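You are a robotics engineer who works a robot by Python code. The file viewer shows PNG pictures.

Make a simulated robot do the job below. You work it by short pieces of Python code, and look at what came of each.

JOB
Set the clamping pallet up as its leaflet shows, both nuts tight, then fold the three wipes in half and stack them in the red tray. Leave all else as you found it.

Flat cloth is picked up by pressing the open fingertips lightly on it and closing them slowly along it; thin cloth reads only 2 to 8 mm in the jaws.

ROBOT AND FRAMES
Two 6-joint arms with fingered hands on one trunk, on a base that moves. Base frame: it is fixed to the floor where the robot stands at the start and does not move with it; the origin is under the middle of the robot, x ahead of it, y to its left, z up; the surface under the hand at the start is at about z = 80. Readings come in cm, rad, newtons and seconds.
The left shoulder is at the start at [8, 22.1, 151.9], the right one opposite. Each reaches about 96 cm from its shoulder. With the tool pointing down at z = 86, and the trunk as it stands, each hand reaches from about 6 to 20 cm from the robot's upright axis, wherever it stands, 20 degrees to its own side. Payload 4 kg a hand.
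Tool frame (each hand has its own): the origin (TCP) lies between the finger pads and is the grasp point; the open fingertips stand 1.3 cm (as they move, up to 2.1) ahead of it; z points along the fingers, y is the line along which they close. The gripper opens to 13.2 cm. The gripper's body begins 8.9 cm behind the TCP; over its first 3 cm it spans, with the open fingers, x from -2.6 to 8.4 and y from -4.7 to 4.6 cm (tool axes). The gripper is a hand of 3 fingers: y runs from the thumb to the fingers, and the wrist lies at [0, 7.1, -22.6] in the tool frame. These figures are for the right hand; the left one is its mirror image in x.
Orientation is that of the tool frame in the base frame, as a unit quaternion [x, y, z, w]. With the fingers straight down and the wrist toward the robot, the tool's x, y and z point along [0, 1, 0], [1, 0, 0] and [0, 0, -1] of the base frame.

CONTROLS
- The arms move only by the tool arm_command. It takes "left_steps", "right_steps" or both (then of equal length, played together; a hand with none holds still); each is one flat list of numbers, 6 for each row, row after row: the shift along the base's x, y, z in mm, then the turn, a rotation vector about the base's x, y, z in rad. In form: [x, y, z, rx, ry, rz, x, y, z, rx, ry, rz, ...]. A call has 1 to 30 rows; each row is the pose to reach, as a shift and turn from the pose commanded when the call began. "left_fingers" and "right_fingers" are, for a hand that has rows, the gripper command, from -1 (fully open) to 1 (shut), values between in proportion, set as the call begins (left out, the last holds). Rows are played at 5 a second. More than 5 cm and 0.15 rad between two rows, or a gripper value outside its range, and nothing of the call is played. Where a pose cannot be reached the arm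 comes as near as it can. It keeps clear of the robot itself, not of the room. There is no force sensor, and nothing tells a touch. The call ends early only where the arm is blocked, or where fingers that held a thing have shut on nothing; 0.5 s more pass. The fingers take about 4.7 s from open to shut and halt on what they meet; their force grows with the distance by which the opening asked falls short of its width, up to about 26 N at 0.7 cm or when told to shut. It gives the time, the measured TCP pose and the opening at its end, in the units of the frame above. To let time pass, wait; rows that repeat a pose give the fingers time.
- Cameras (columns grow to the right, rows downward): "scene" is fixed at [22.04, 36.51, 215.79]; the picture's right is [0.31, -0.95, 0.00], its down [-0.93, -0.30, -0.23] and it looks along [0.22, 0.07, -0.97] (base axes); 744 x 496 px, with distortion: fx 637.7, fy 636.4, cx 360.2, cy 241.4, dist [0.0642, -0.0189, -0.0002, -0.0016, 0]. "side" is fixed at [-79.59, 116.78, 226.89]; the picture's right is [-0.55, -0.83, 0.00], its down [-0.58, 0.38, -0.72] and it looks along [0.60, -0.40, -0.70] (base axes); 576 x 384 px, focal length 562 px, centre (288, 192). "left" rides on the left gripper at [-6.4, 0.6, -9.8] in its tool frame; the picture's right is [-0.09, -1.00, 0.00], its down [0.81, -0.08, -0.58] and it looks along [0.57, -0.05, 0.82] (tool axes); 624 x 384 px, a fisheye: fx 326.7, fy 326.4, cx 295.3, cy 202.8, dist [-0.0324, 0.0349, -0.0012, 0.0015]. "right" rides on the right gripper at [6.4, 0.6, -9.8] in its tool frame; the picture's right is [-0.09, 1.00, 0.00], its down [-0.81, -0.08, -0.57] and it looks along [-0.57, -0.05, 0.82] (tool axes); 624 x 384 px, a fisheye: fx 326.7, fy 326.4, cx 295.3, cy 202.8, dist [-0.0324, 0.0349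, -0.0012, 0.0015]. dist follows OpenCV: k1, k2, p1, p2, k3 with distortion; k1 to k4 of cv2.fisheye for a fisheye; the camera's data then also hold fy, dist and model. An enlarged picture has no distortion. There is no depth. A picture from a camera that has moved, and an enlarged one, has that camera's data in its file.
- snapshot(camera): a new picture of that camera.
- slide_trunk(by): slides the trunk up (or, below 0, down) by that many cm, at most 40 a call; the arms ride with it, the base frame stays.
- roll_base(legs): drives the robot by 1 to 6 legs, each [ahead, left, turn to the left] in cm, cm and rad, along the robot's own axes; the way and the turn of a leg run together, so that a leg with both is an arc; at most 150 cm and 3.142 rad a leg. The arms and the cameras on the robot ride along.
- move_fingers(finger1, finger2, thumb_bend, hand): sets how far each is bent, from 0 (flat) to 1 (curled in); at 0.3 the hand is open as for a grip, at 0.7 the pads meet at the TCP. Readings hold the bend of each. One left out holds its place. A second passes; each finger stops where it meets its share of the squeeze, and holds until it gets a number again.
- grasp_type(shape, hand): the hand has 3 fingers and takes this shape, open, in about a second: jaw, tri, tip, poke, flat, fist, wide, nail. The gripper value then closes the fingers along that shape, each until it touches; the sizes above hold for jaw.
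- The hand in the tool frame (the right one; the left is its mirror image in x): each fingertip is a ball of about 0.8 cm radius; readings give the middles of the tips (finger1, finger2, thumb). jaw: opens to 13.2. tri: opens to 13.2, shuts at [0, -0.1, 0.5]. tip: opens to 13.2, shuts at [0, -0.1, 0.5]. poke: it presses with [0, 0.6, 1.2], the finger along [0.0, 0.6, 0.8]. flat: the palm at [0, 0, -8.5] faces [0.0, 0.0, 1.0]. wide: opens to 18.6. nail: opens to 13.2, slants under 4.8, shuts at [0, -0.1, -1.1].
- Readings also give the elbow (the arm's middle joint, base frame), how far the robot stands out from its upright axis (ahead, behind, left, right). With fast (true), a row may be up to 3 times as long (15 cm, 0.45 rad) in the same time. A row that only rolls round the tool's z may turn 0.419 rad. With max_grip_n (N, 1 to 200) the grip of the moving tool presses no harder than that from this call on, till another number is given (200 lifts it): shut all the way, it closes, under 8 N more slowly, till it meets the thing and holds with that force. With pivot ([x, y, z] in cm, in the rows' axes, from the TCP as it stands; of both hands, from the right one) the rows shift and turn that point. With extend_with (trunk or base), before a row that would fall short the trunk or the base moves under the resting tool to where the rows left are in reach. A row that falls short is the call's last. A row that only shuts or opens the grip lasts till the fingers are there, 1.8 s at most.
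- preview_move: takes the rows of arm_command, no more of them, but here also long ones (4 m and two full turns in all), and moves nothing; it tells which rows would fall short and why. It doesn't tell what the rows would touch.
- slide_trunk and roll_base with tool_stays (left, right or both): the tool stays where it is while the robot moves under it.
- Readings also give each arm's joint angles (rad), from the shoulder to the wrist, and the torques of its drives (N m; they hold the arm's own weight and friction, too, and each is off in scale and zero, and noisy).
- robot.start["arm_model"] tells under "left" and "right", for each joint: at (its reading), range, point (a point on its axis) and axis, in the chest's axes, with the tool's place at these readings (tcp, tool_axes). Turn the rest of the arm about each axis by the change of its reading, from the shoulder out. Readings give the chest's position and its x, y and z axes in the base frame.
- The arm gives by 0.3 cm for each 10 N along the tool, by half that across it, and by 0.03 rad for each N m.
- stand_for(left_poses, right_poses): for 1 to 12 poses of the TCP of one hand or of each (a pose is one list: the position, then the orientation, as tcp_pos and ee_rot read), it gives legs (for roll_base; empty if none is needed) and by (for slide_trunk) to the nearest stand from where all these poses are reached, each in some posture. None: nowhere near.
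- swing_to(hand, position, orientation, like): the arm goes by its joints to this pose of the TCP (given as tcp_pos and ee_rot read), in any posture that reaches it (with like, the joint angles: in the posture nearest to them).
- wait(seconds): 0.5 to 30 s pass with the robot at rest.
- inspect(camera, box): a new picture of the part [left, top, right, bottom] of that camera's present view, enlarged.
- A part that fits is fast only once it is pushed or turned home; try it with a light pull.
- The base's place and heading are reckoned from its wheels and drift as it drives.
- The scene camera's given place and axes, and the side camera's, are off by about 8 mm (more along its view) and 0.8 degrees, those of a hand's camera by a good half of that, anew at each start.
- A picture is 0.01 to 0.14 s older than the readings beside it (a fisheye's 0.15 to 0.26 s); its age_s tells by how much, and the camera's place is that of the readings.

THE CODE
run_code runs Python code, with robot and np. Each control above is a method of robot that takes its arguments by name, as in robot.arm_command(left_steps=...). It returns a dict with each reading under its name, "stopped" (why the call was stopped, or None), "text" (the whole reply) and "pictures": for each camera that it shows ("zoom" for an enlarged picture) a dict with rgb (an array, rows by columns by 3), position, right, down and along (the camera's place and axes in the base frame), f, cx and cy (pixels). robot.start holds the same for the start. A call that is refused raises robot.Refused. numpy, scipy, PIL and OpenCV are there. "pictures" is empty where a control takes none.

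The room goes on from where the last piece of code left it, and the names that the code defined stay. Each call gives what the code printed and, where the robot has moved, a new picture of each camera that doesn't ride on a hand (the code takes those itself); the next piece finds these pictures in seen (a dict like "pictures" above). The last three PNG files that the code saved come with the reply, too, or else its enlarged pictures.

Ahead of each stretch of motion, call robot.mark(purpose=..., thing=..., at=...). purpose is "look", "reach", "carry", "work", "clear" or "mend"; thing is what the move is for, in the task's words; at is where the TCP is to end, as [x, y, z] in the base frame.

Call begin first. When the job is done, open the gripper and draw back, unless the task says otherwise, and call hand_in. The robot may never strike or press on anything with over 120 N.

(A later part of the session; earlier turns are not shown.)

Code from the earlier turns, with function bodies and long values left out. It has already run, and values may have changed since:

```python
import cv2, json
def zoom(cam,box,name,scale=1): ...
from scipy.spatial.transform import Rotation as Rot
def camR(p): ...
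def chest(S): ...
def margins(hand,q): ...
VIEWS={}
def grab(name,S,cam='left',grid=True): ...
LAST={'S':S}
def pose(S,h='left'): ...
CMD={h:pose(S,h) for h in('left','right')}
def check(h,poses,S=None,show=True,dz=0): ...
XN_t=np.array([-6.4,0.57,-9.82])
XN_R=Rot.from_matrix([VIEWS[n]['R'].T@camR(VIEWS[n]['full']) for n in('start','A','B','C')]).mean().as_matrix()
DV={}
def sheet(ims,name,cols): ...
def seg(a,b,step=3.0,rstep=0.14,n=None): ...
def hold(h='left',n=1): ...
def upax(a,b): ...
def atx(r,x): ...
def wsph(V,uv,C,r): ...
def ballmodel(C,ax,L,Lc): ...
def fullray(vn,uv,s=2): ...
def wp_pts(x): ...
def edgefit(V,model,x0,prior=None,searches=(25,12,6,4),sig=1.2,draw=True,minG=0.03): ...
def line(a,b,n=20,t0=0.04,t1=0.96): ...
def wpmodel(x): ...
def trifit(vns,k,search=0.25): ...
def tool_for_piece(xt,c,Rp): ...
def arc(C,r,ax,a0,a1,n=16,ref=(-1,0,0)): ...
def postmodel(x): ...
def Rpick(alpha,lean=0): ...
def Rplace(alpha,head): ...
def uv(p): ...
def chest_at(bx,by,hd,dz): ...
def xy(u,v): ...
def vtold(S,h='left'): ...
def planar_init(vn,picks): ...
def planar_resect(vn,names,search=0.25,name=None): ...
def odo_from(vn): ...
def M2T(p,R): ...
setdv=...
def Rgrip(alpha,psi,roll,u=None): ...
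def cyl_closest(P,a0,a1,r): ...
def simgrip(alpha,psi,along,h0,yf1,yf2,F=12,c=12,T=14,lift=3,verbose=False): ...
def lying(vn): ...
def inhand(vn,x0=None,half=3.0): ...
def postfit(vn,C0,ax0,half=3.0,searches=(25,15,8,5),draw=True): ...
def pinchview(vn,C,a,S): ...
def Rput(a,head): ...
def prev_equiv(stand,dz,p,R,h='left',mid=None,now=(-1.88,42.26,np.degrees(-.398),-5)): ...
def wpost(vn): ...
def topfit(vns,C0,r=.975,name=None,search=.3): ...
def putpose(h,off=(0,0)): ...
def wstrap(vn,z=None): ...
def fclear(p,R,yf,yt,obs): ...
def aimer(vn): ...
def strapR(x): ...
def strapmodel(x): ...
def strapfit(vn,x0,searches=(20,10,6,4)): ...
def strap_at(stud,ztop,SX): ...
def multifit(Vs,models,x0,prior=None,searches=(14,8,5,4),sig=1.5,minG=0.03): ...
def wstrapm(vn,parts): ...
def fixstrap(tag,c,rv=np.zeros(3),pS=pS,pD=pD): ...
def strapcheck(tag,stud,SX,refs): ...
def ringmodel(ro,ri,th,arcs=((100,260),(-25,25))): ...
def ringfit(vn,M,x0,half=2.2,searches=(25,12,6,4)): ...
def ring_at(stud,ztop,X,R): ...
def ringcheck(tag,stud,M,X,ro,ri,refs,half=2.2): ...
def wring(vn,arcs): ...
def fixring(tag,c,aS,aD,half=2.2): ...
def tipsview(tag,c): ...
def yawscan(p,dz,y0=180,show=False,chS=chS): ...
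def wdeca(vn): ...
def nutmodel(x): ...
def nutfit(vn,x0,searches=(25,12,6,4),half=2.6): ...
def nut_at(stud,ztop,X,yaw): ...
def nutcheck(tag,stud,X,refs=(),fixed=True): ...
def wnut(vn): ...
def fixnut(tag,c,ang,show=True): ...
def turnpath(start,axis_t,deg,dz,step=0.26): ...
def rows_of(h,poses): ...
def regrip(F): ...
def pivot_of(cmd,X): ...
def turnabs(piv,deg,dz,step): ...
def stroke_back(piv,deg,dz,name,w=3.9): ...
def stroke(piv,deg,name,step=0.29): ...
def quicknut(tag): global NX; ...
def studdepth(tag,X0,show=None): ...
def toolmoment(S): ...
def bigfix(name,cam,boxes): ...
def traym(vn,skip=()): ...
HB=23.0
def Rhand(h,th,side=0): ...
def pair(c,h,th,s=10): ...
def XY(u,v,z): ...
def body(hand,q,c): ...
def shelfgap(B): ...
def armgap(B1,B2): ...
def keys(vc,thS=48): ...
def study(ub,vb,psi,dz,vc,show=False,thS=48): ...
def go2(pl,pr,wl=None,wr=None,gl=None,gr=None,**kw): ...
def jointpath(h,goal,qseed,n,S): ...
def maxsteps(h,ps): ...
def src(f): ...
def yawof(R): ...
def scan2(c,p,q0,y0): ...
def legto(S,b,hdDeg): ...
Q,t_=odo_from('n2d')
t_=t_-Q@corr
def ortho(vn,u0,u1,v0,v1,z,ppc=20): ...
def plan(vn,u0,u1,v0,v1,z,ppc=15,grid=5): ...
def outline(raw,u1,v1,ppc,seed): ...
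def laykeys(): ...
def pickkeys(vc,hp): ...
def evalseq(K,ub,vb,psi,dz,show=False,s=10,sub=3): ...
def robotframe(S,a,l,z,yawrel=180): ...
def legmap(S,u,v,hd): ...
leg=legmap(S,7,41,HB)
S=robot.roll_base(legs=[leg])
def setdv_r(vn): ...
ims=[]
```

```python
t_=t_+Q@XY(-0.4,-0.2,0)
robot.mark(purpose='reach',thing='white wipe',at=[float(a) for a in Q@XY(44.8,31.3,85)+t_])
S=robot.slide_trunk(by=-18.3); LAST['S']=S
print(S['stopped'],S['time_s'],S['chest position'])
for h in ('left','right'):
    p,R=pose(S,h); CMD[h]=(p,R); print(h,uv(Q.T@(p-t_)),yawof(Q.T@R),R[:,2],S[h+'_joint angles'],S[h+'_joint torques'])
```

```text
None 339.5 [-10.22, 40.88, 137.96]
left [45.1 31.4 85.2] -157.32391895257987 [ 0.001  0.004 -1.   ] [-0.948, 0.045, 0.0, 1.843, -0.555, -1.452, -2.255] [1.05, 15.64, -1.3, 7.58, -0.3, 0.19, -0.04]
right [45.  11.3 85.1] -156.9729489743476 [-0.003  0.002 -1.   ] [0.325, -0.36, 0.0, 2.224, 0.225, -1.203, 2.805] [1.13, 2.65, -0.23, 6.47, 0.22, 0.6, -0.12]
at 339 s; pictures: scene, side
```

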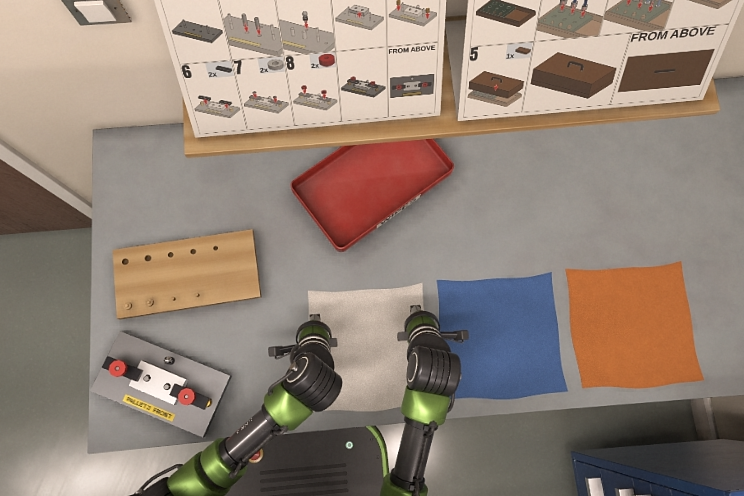

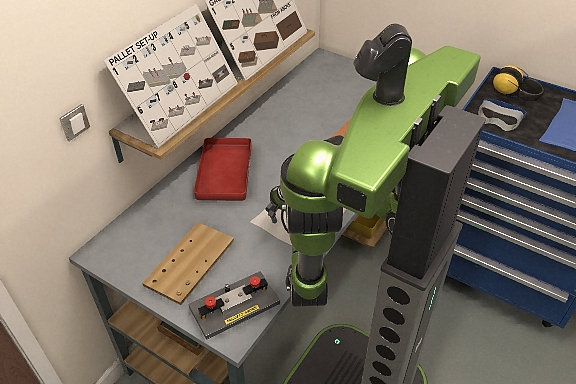

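```python
def toldp(h):
    p=robot.snapshot(camera=h)['pictures'][h]; R=camR(p)
    if h=='left': R1=R@XN_R.T; return np.array(p['position'])-R1@XN_t,R1,p
    pp,RR=pose(LAST['S'],h); return np.array(p['position'])-RR@np.array([6.4,.6,-9.8]),RR,p
def pairT(c,h,th,s=10):
    a,b=pair(c,h,th,s); return M2T(*a),M2T(*b)
def report():
    for h in ('left','right'):
        p,R,_=toldp(h); print('  ',h,'map',uv(Q.T@(p-t_)),'z %.2f'%p[2],'cam-dp',p-CMD[h][0],'tq',LAST['S'][h+'_joint torques'],'w',LAST['S'][h+'_width'],LAST['S'][h+'_fingertips'])
report()
a,b=pairT(XY(44.8,21.3,82.0),HB,0)
robot.mark(purpose='reach',thing='white wipe, at its midline',at=[float(x) for x in a[0]])
S=go2(seg(CMD['left'],a,n=2),seg(CMD['right'],b,n=2)); report()
grab('wB',S); setdv('wB'); grab('wBr',S,cam='right'); setdv_r('wBr')
sheet([cv2.resize(VIEWS[v]['full']['rgb'],None,fx=1.5,fy=1.5) for v in ('wB','wBr')],'b.png',1)
sheet([plan(vn,28,62,0,42,80.25,20)[1] for vn in ('wB','wBr')],'a.png',2)
```

```text
left map [45.  31.4 85.1] z 85.11 cam-dp [-0.078 -0.088 -0.026] tq [1.05, 15.64, -1.3, 7.58, -0.3, 0.19, -0.04] w 4.92 [[-1.31, 3.28, 0.48], [1.21, 3.23, 0.49], [0.04, -3.45, 0.55]]
   right map [45.1 11.4 85.1] z 85.06 cam-dp [ 0.01   0.015 -0.05 ] tq [1.13, 2.65, -0.23, 6.47, 0.22, 0.6, -0.12] w 4.95 [[1.26, 3.3, 0.45], [-1.22, 3.35, 0.53], [-0.02, -3.35, 0.41]]
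t 340.4 left stop None pos [28.13 47.06 81.9 ] dp [-0.012 -0.04  -0.09 ] dR [-0.003 -0.001  0.003] w 4.92 chestz 138.0
   q [-0.955, 0.03, 0.0, 1.765, -0.565, -1.377, -2.189] tq [1.45, 13.9, -1.35, 7.57, -0.26, 0.21, 0.03] tips [[-1.31, 3.28, 0.48], [1.21, 3.23, 0.49], [0.04, -3.45, 0.55]]
t 340.4 right stop None pos [36.15 28.84 81.92] dp [-0.094  0.026 -0.07 ] dR [0.001 0.004 0.   ] w 4.95 chestz 138.0
   q [0.328, -0.379, 0.0, 2.142, 0.237, -1.107, 2.777] tq [0.69, 1.64, 0.19, 7.07, 0.27, 0.69, 0.0] tips [[1.26, 3.3, 0.45], [-1.22, 3.35, 0.53], [-0.02, -3.35, 0.41]]
   left map [44.7 31.2 81.9] z 81.88 cam-dp [-0.088 -0.135 -0.108] tq [1.45, 13.9, -1.35, 7.57, -0.26, 0.21, 0.03] w 4.92 [[-1.31, 3.28, 0.48], [1.21, 3.23, 0.49], [0.04, -3.45, 0.55]]
   right map [44.7 11.3 81.9] z 81.85 cam-dp [-0.074  0.014 -0.138] tq [0.69, 1.64, 0.19, 7.07, 0.27, 0.69, 0.0] w 4.95 [[1.26, 3.3, 0.45], [-1.22, 3.35, 0.53], [-0.02, -3.35, 0.41]]
grab wB 11.4 s
grab wBr 12.0 s
at 340 s; pictures: scene, side, b.png, a.png
```

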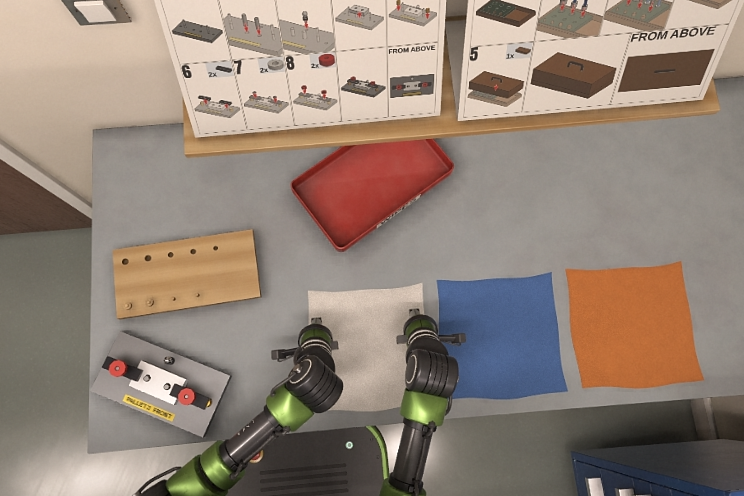

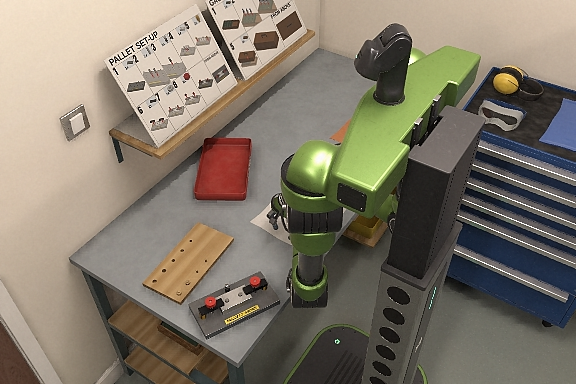

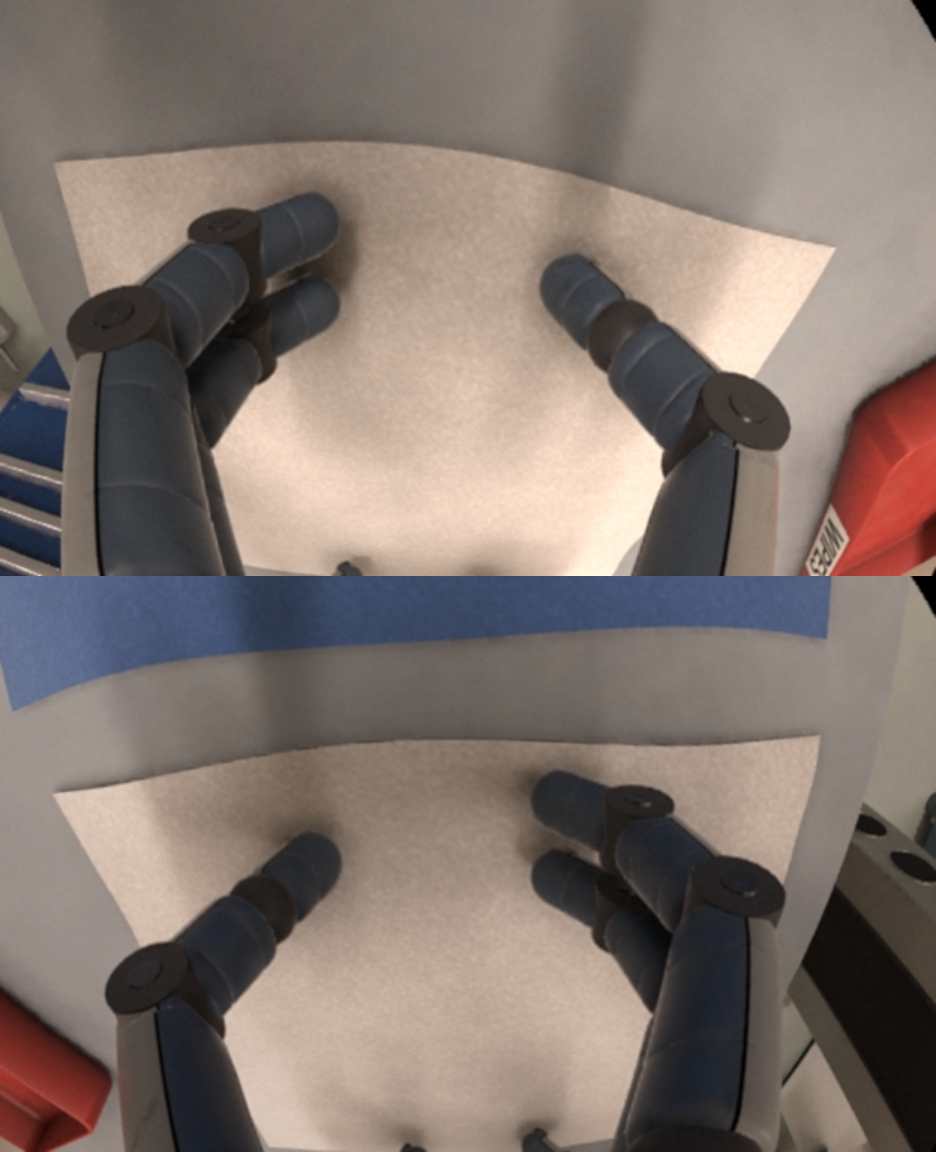

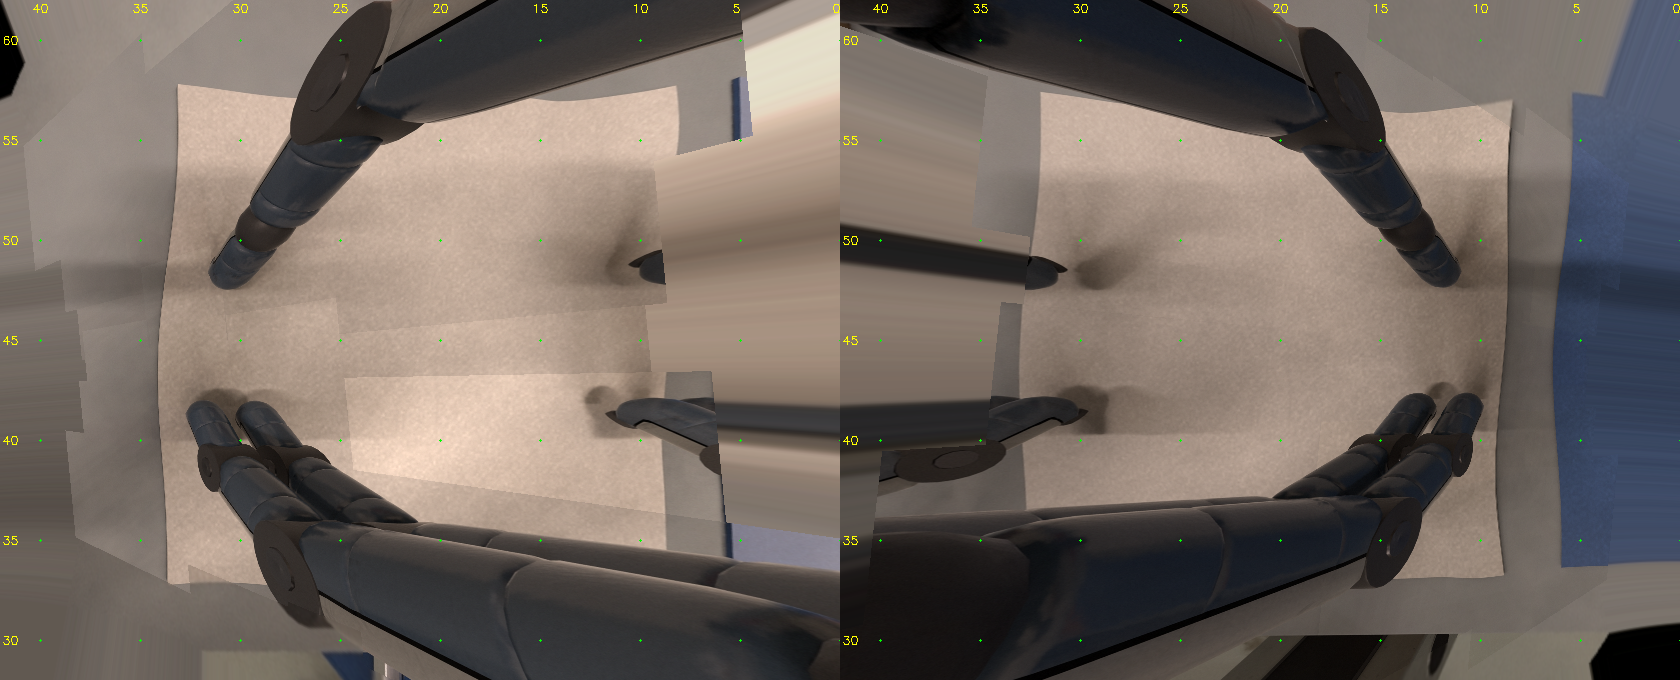

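```python
def both(d,n=1):
    d=np.array(d,float); return [[(CMD[h][0]+d*(i+1)/n,CMD[h][1]) for i in range(n)] for h in ('left','right')]
S=go2(*both([0,0,-0.6],2)); report()
```

```text
t 341.2 left stop None pos [28.09 47.02 81.5 ] dp [-0.052 -0.08   0.11 ] dR [-0.002  0.001  0.002] w 4.92 chestz 138.02
   q [-0.955, 0.03, 0.0, 1.752, -0.565, -1.367, -2.183] tq [1.78, 12.71, -1.27, 6.0, -0.18, 0.03, -0.05] tips [[-1.31, 3.28, 0.48], [1.21, 3.23, 0.49], [0.04, -3.45, 0.55]]
t 341.2 right stop None pos [36.21 28.82 81.48] dp [-0.034  0.006  0.09 ] dR [0.001 0.002 0.   ] w 4.98 chestz 138.02
   q [0.328, -0.377, 0.0, 2.126, 0.237, -1.091, 2.773] tq [0.25, 1.05, 0.12, 5.7, 0.4, 0.43, 0.02] tips [[1.26, 3.3, 0.45], [-1.22, 3.35, 0.53], [-0.02, -3.35, 0.41]]
   left map [44.6 31.2 81.5] z 81.48 cam-dp [-0.124 -0.16   0.094] tq [1.78, 12.71, -1.27, 6.0, -0.18, 0.03, -0.05] w 4.92 [[-1.31, 3.28, 0.48], [1.21, 3.23, 0.49], [0.04, -3.45, 0.55]]
   right map [44.8 11.3 81.4] z 81.41 cam-dp [-0.037  0.01   0.02 ] tq [0.25, 1.05, 0.12, 5.7, 0.4, 0.43, 0.02] w 4.98 [[1.26, 3.3, 0.45], [-1.22, 3.35, 0.53], [-0.02, -3.35, 0.41]]
at 341 s; pictures: scene, side
```

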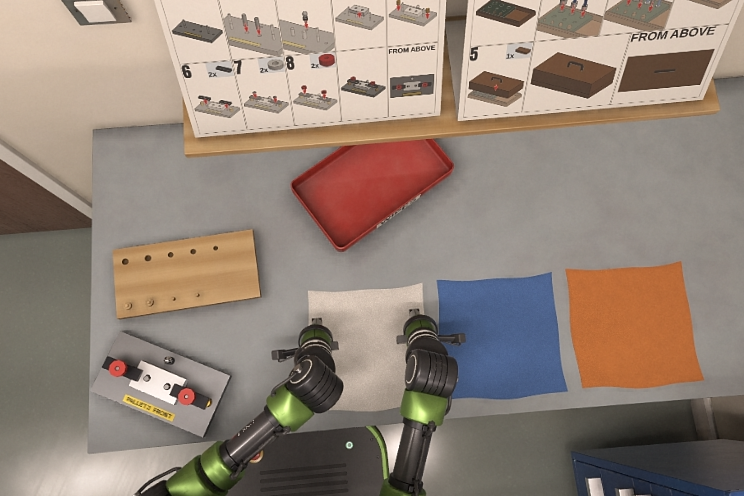

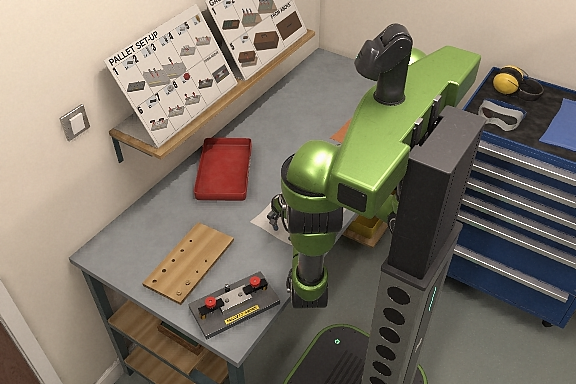

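```python
robot.mark(purpose='work',thing='white wipe: pinch up its midline',at=[float(x) for x in CMD['left'][0]])
S=go2(hold('left',2),hold('right',2),gl=1.0,gr=1.0); report()
def handpics(name='b.png',f=1.5):
    sheet([cv2.resize(robot.snapshot(camera=h)['pictures'][h]['rgb'],None,fx=f,fy=f,interpolation=cv2.INTER_CUBIC) for h in ('left','right')],name,1)
handpics(); zoom('scene',[270,270,470,420],'a.png',1.5)
```

```text
t 344.4 left stop None pos [28.13 46.93 81.55] dp [-0.012 -0.17   0.16 ] dR [-0.004 -0.002  0.002] w 0.0 chestz 138.0
   q [-0.955, 0.03, 0.0, 1.754, -0.564, -1.367, -2.183] tq [2.61, 10.05, -1.34, 5.29, -0.63, -0.26, -0.26] tips [[-1.22, 1.15, 0.32], [1.19, 1.06, 0.59], [0.03, -0.06, 0.21]]
t 344.4 right stop None pos [36.14 28.93 81.55] dp [-0.104  0.116  0.16 ] dR [0.006 0.001 0.   ] w 0.0 chestz 138.0
   q [0.328, -0.38, 0.0, 2.129, 0.243, -1.091, 2.773] tq [1.28, 1.34, 0.09, 5.39, -0.55, 0.49, -0.34] tips [[1.23, 0.48, 0.57], [-1.18, 0.5, 0.43], [0.04, -1.14, 0.38]]
   left map [44.6 31.1 81.5] z 81.53 cam-dp [-0.097 -0.257  0.14 ] tq [2.61, 10.05, -1.34, 5.29, -0.63, -0.26, -0.26] w 0.0 [[-1.22, 1.15, 0.32], [1.19, 1.06, 0.59], [0.03, -0.06, 0.21]]
   right map [44.8 11.5 81.5] z 81.51 cam-dp [-0.092  0.133  0.116] tq [1.28, 1.34, 0.09, 5.39, -0.55, 0.49, -0.34] w 0.0 [[1.23, 0.48, 0.57], [-1.18, 0.5, 0.43], [0.04, -1.14, 0.38]]
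at 344 s; pictures: scene, side, b.png, a.png
```

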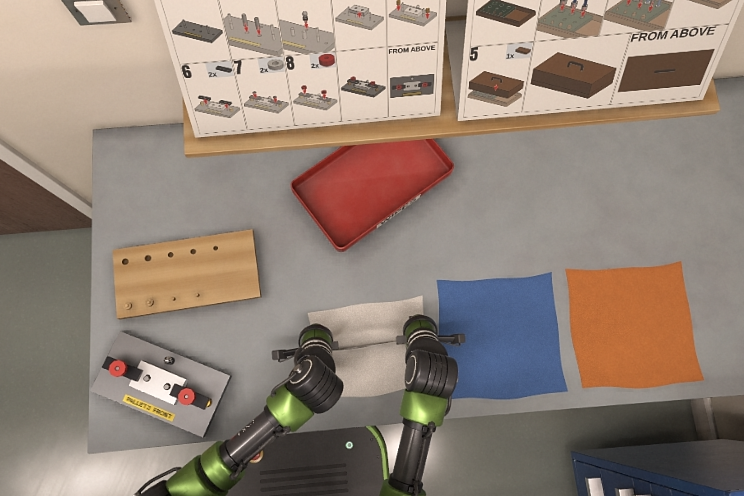

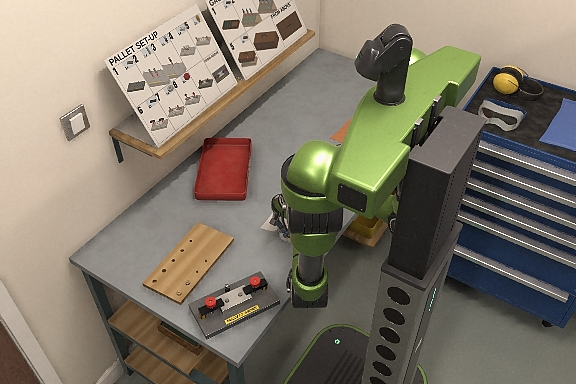

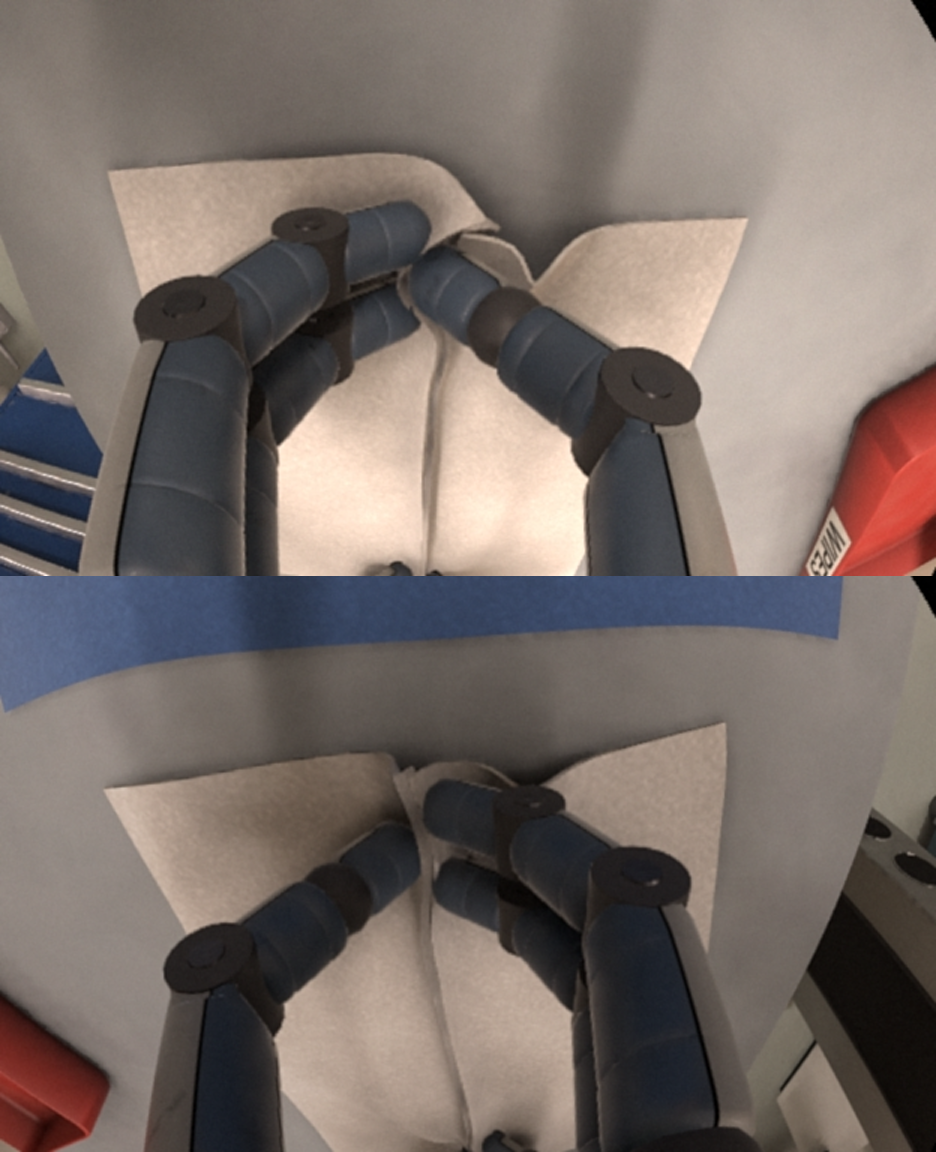

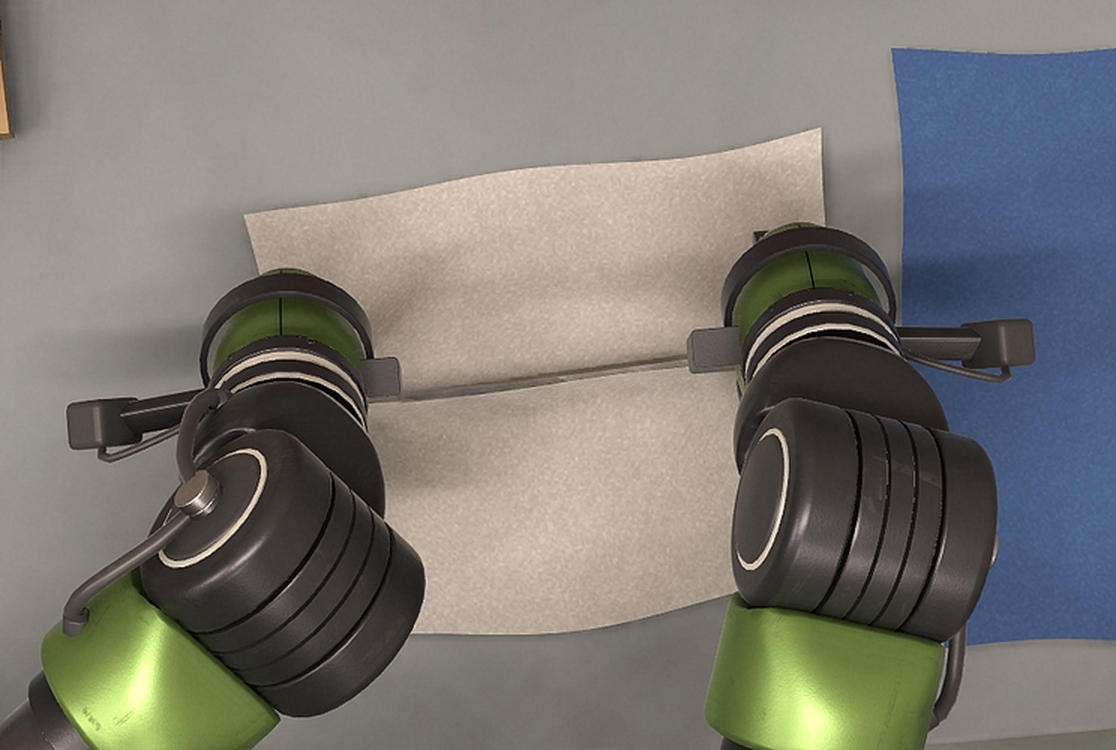

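```python
zoom('left',[200,95,440,255],'a.png',1.8); zoom('right',[190,90,430,250],'b.png',1.8); zoom('side',[240,180,330,250],'c.png',1.8)
```

```text
at 344 s; pictures: a.png, b.png, c.png
```

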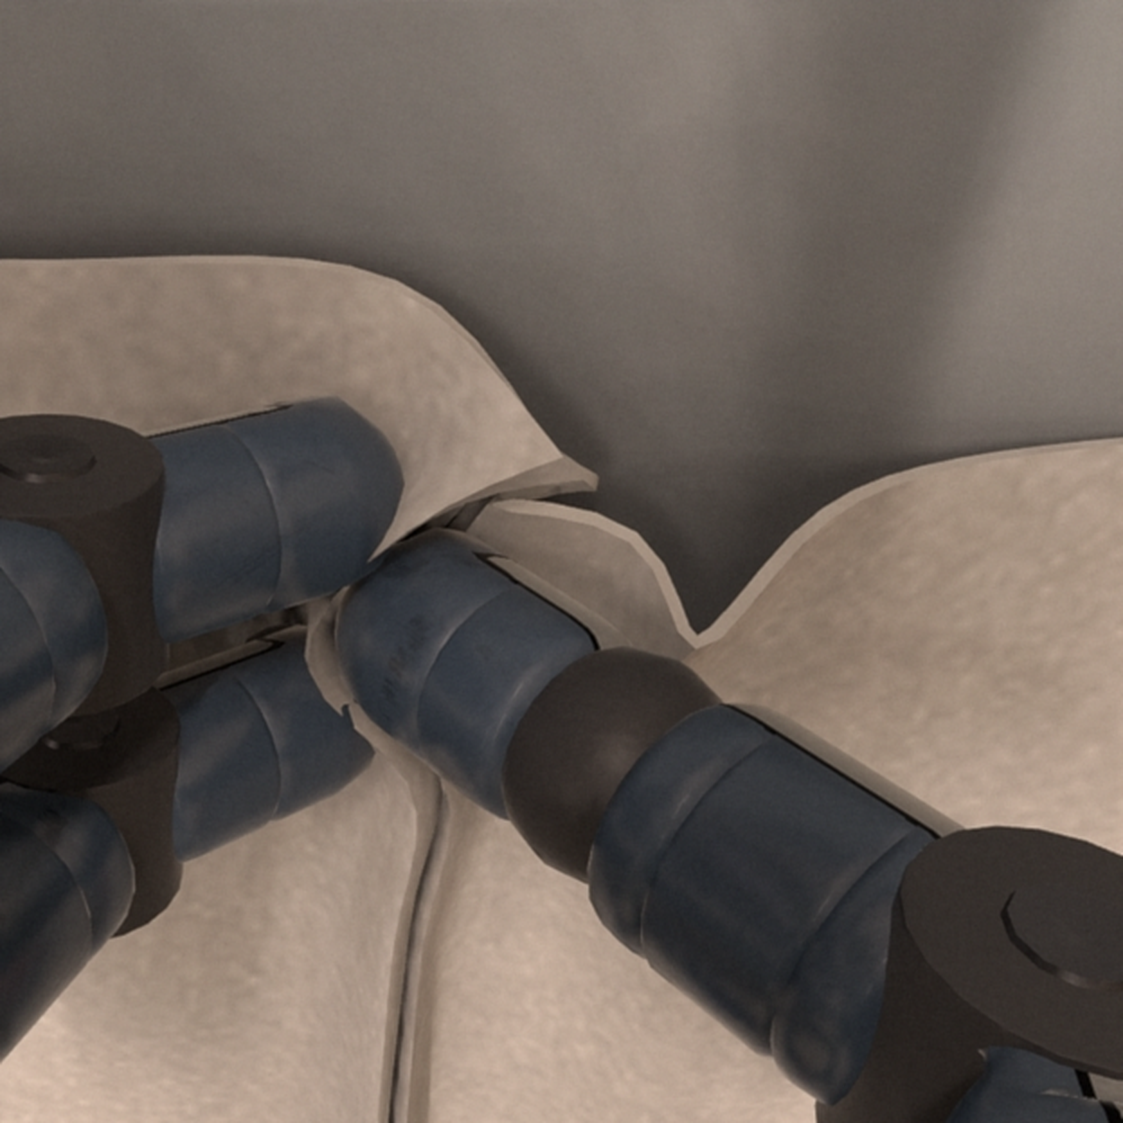

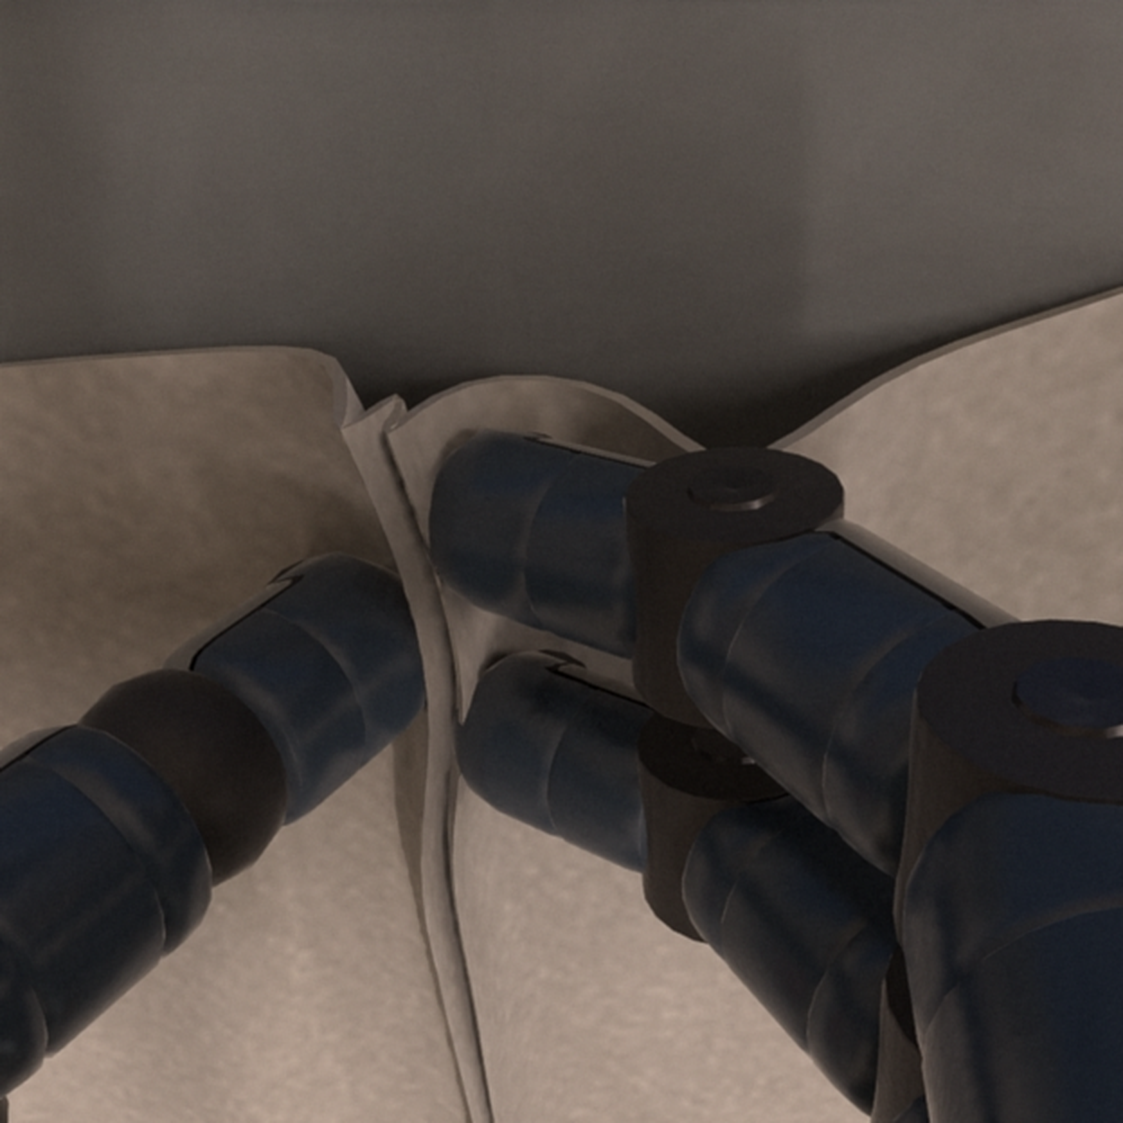

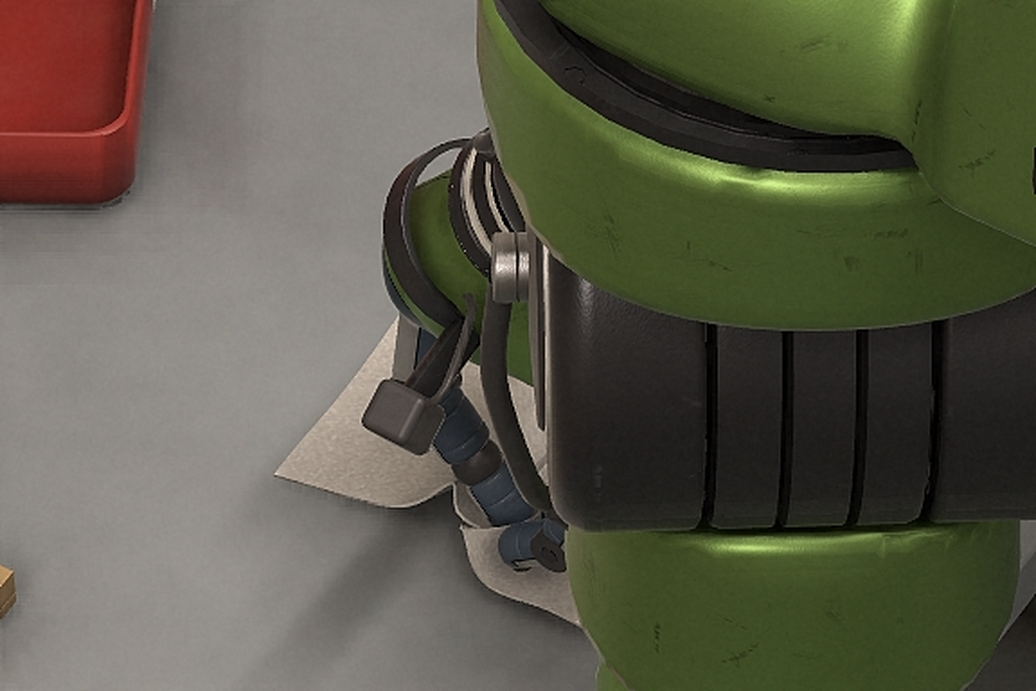

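```python
robot.mark(purpose='work',thing='white wipe: lift its midline so the halves hang together',at=[float(x) for x in CMD['left'][0]+[0,0,13]])
zs=[0.5,1.3,2.4,3.7,5.0]
S=go2(*[[(CMD[h][0]+[0,0,z],CMD[h][1]) for z in zs] for h in ('left','right')]); report()
handpics(); zoom('scene',[270,270,470,420],'a.png',1.5)
```

```text
t 346.0 left stop None pos [28.16 46.94 86.28] dp [ 0.018 -0.16  -0.11 ] dR [-0.004  0.001  0.002] w 0.0 chestz 138.0
   q [-0.955, 0.051, 0.0, 1.869, -0.553, -1.484, -2.257] tq [2.19, 13.31, -1.27, 7.4, -0.71, -0.36, -0.36] tips [[-1.22, 1.15, 0.32], [1.16, 1.08, 0.59], [0.03, -0.06, 0.21]]
t 346.0 right stop None pos [36.16 28.91 86.27] dp [-0.084  0.096 -0.12 ] dR [0.003 0.005 0.002] w 0.0 chestz 138.0
   q [0.328, -0.36, 0.0, 2.257, 0.227, -1.237, 2.81] tq [1.59, 3.92, 0.68, 7.23, -0.72, 0.75, -0.4] tips [[1.23, 0.48, 0.57], [-1.18, 0.5, 0.43], [0.04, -1.14, 0.38]]
   left map [44.7 31.1 86.3] z 86.28 cam-dp [-0.053 -0.232 -0.113] tq [2.19, 13.31, -1.27, 7.4, -0.71, -0.36, -0.36] w 0.0 [[-1.22, 1.15, 0.32], [1.16, 1.08, 0.59], [0.03, -0.06, 0.21]]
   right map [44.8 11.4 86.2] z 86.21 cam-dp [-0.077  0.099 -0.179] tq [1.59, 3.92, 0.68, 7.23, -0.72, 0.75, -0.4] w 0.0 [[1.23, 0.48, 0.57], [-1.18, 0.5, 0.43], [0.04, -1.14, 0.38]]
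at 346 s; pictures: scene, side, b.png, a.png
```

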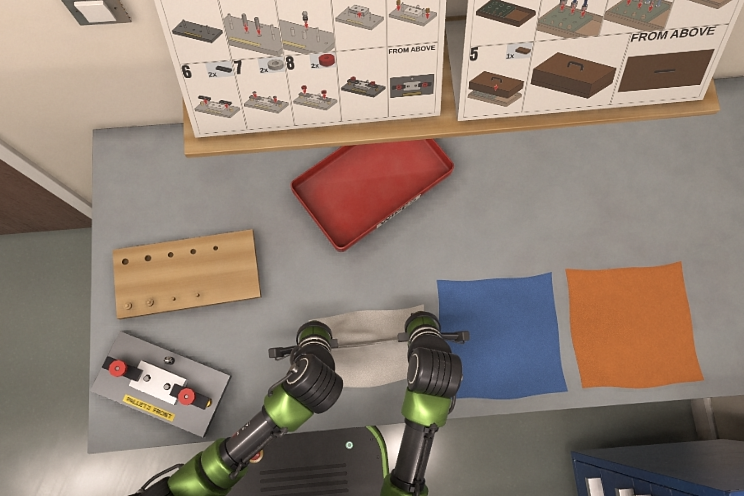

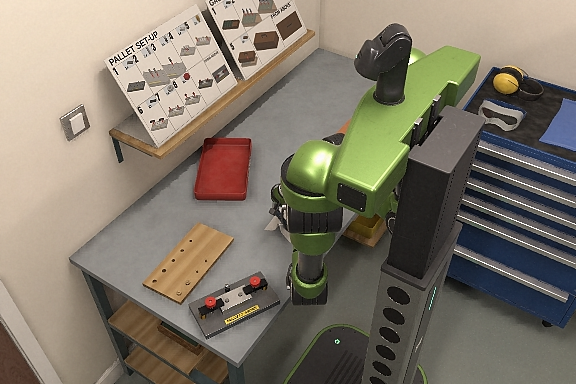

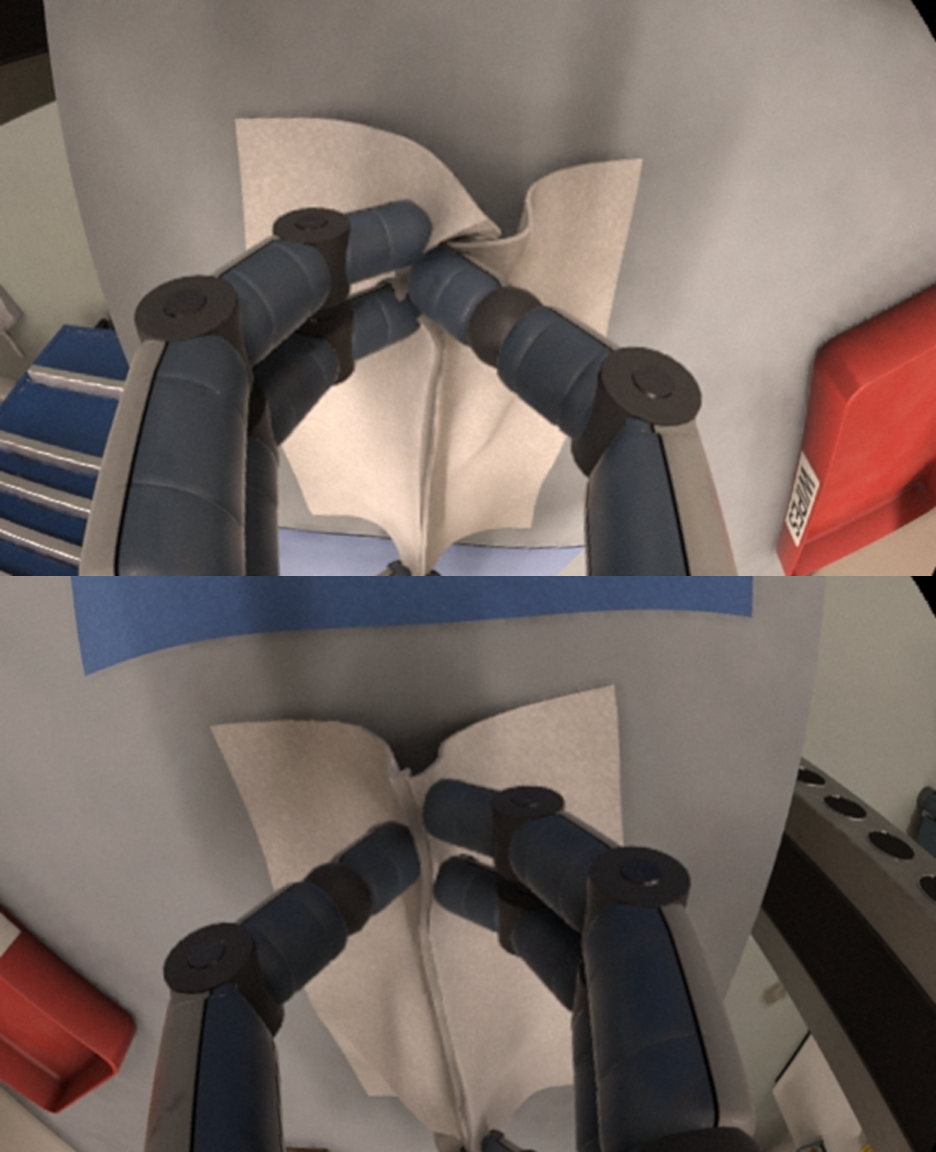

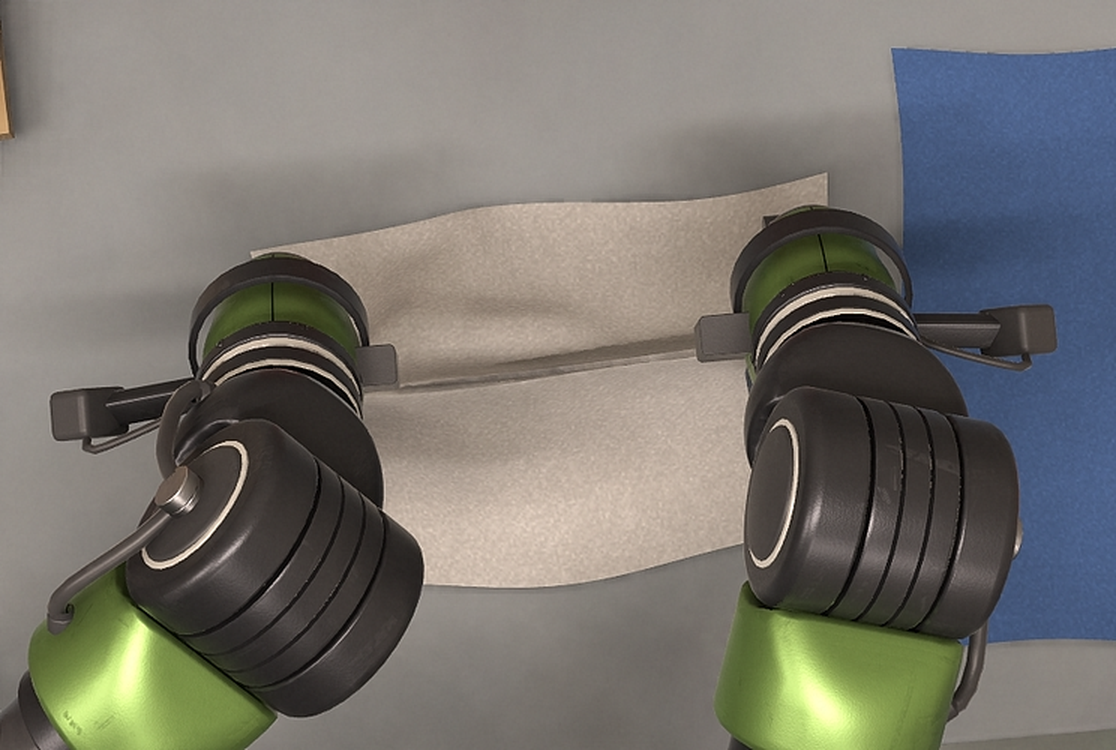

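```python
from scipy.interpolate import PchipInterpolator
def pairpath(K,n,ease=(True,True),s=None):
    """K: keys (centre, heading, tilt, half-span); smooth rows for both hands through them"""
    A=np.array([np.r_[k[0],k[1],k[2],k[3]] for k in K],float)
    d=np.r_[0,np.cumsum(np.maximum(np.linalg.norm(np.diff(A[:,:3],axis=0),axis=1)+10*np.radians(abs(np.diff(A[:,3]))),28*np.radians(np.hypot(np.diff(A[:,3]),np.diff(A[:,4])))))]
    f=PchipInterpolator(d,A); w=np.ones(n)
    if ease[0]: w[0]=.35; w[1]=.75
    if ease[1]: w[-1]=.35; w[-2]=.75
    P=f(np.cumsum(w)/w.sum()*d[-1]); L=[];Rr=[]
    for a in P:
        l,r=pairT(a[:3],a[3],a[4],a[5]); L.append(l); Rr.append(r)
    return L,Rr
def vet(L,Rr,S,preview=True):
    c=chest(S); a=check('left',L,S,show=False); b=check('right',Rr,S,show=False); sh=99; ag=99
    for (ql,_),(qr,_) in zip(a,b):
        B=[[(Q.T@(X-t_),r) for X,r in body(h,q,c)] for h,q in (('left',ql),('right',qr))]; sh=min(sh,shelfgap(B[0]),shelfgap(B[1])); ag=min(ag,armgap(*B))
    print('steps',maxsteps('left',L),maxsteps('right',Rr),'margins %.2f %.2f'%(min(margins('left',q).min() for q,e in a),min(margins('right',q).min() for q,e in b)),'err %.2f'%max(e for q,e in a+b),'shelf %.1f arms %.1f'%(sh,ag),'min|q5| %.2f'%min(abs(q[5]) for q,e in a+b))
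    if preview:
        t=robot.preview_move(left_steps=rows_of('left',L),right_steps=rows_of('right',Rr))['text']; print(t.split('\n')[0]); return 'every row is in reach' in t
K=[(XY(44.8,21.3,86.4),HB,0,10),(XY(45.0,21.3,91),HB,3,9.8),(XY(46.5,21.3,95),HB,10,9.75)]
L,Rr=pairpath(K,7)
assert vet(L,Rr,S)
S=go2(L,Rr); report()
handpics(); zoom('scene',[270,270,470,420],'a.png',1.5); zoom('side',[240,150,330,250],'c.png',1.3)
```

```text
steps (np.float64(1.7), 0.045) (np.float64(1.7), 0.045) margins 0.44 0.10 err 0.00 shelf 28.7 arms 7.9 min|q5| 1.25
every row is in reach
t 347.9 left stop None pos [29.79 47.53 94.91] dp [-0.008 -0.03  -0.08 ] dR [-0.005 -0.     0.   ] w 0.0 chestz 138.0
   q [-1.002, 0.089, 0.0, 2.042, -0.7, -1.562, -2.342] tq [1.01, 15.56, -1.23, 7.65, -0.53, 0.11, -0.12] tips [[-1.22, 1.15, 0.32], [1.15, 1.12, 0.48], [0.03, -0.06, 0.21]]
t 347.9 right stop None pos [37.66 29.77 94.9 ] dp [-0.037  0.038 -0.09 ] dR [-0.003  0.003  0.003] w 0.0 chestz 138.0
   q [0.346, -0.351, 0.0, 2.466, 0.276, -1.286, 2.829] tq [0.45, 2.44, 0.02, 6.31, -0.04, 0.86, -0.14] tips [[1.23, 0.48, 0.57], [-1.18, 0.5, 0.43], [0.04, -1.14, 0.38]]
   left map [46.4 31.  94.9] z 94.89 cam-dp [-0.088 -0.117 -0.102] tq [1.01, 15.56, -1.23, 7.65, -0.53, 0.11, -0.12] w 0.0 [[-1.22, 1.15, 0.32], [1.15, 1.12, 0.48], [0.03, -0.06, 0.21]]
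   right map [46.5 11.6 94.9] z 94.85 cam-dp [-0.034  0.047 -0.136] tq [0.45, 2.44, 0.02, 6.31, -0.04, 0.86, -0.14] w 0.0 [[1.23, 0.48, 0.57], [-1.18, 0.5, 0.43], [0.04, -1.14, 0.38]]
at 349 s; pictures: scene, side, b.png, a.png, c.png
```

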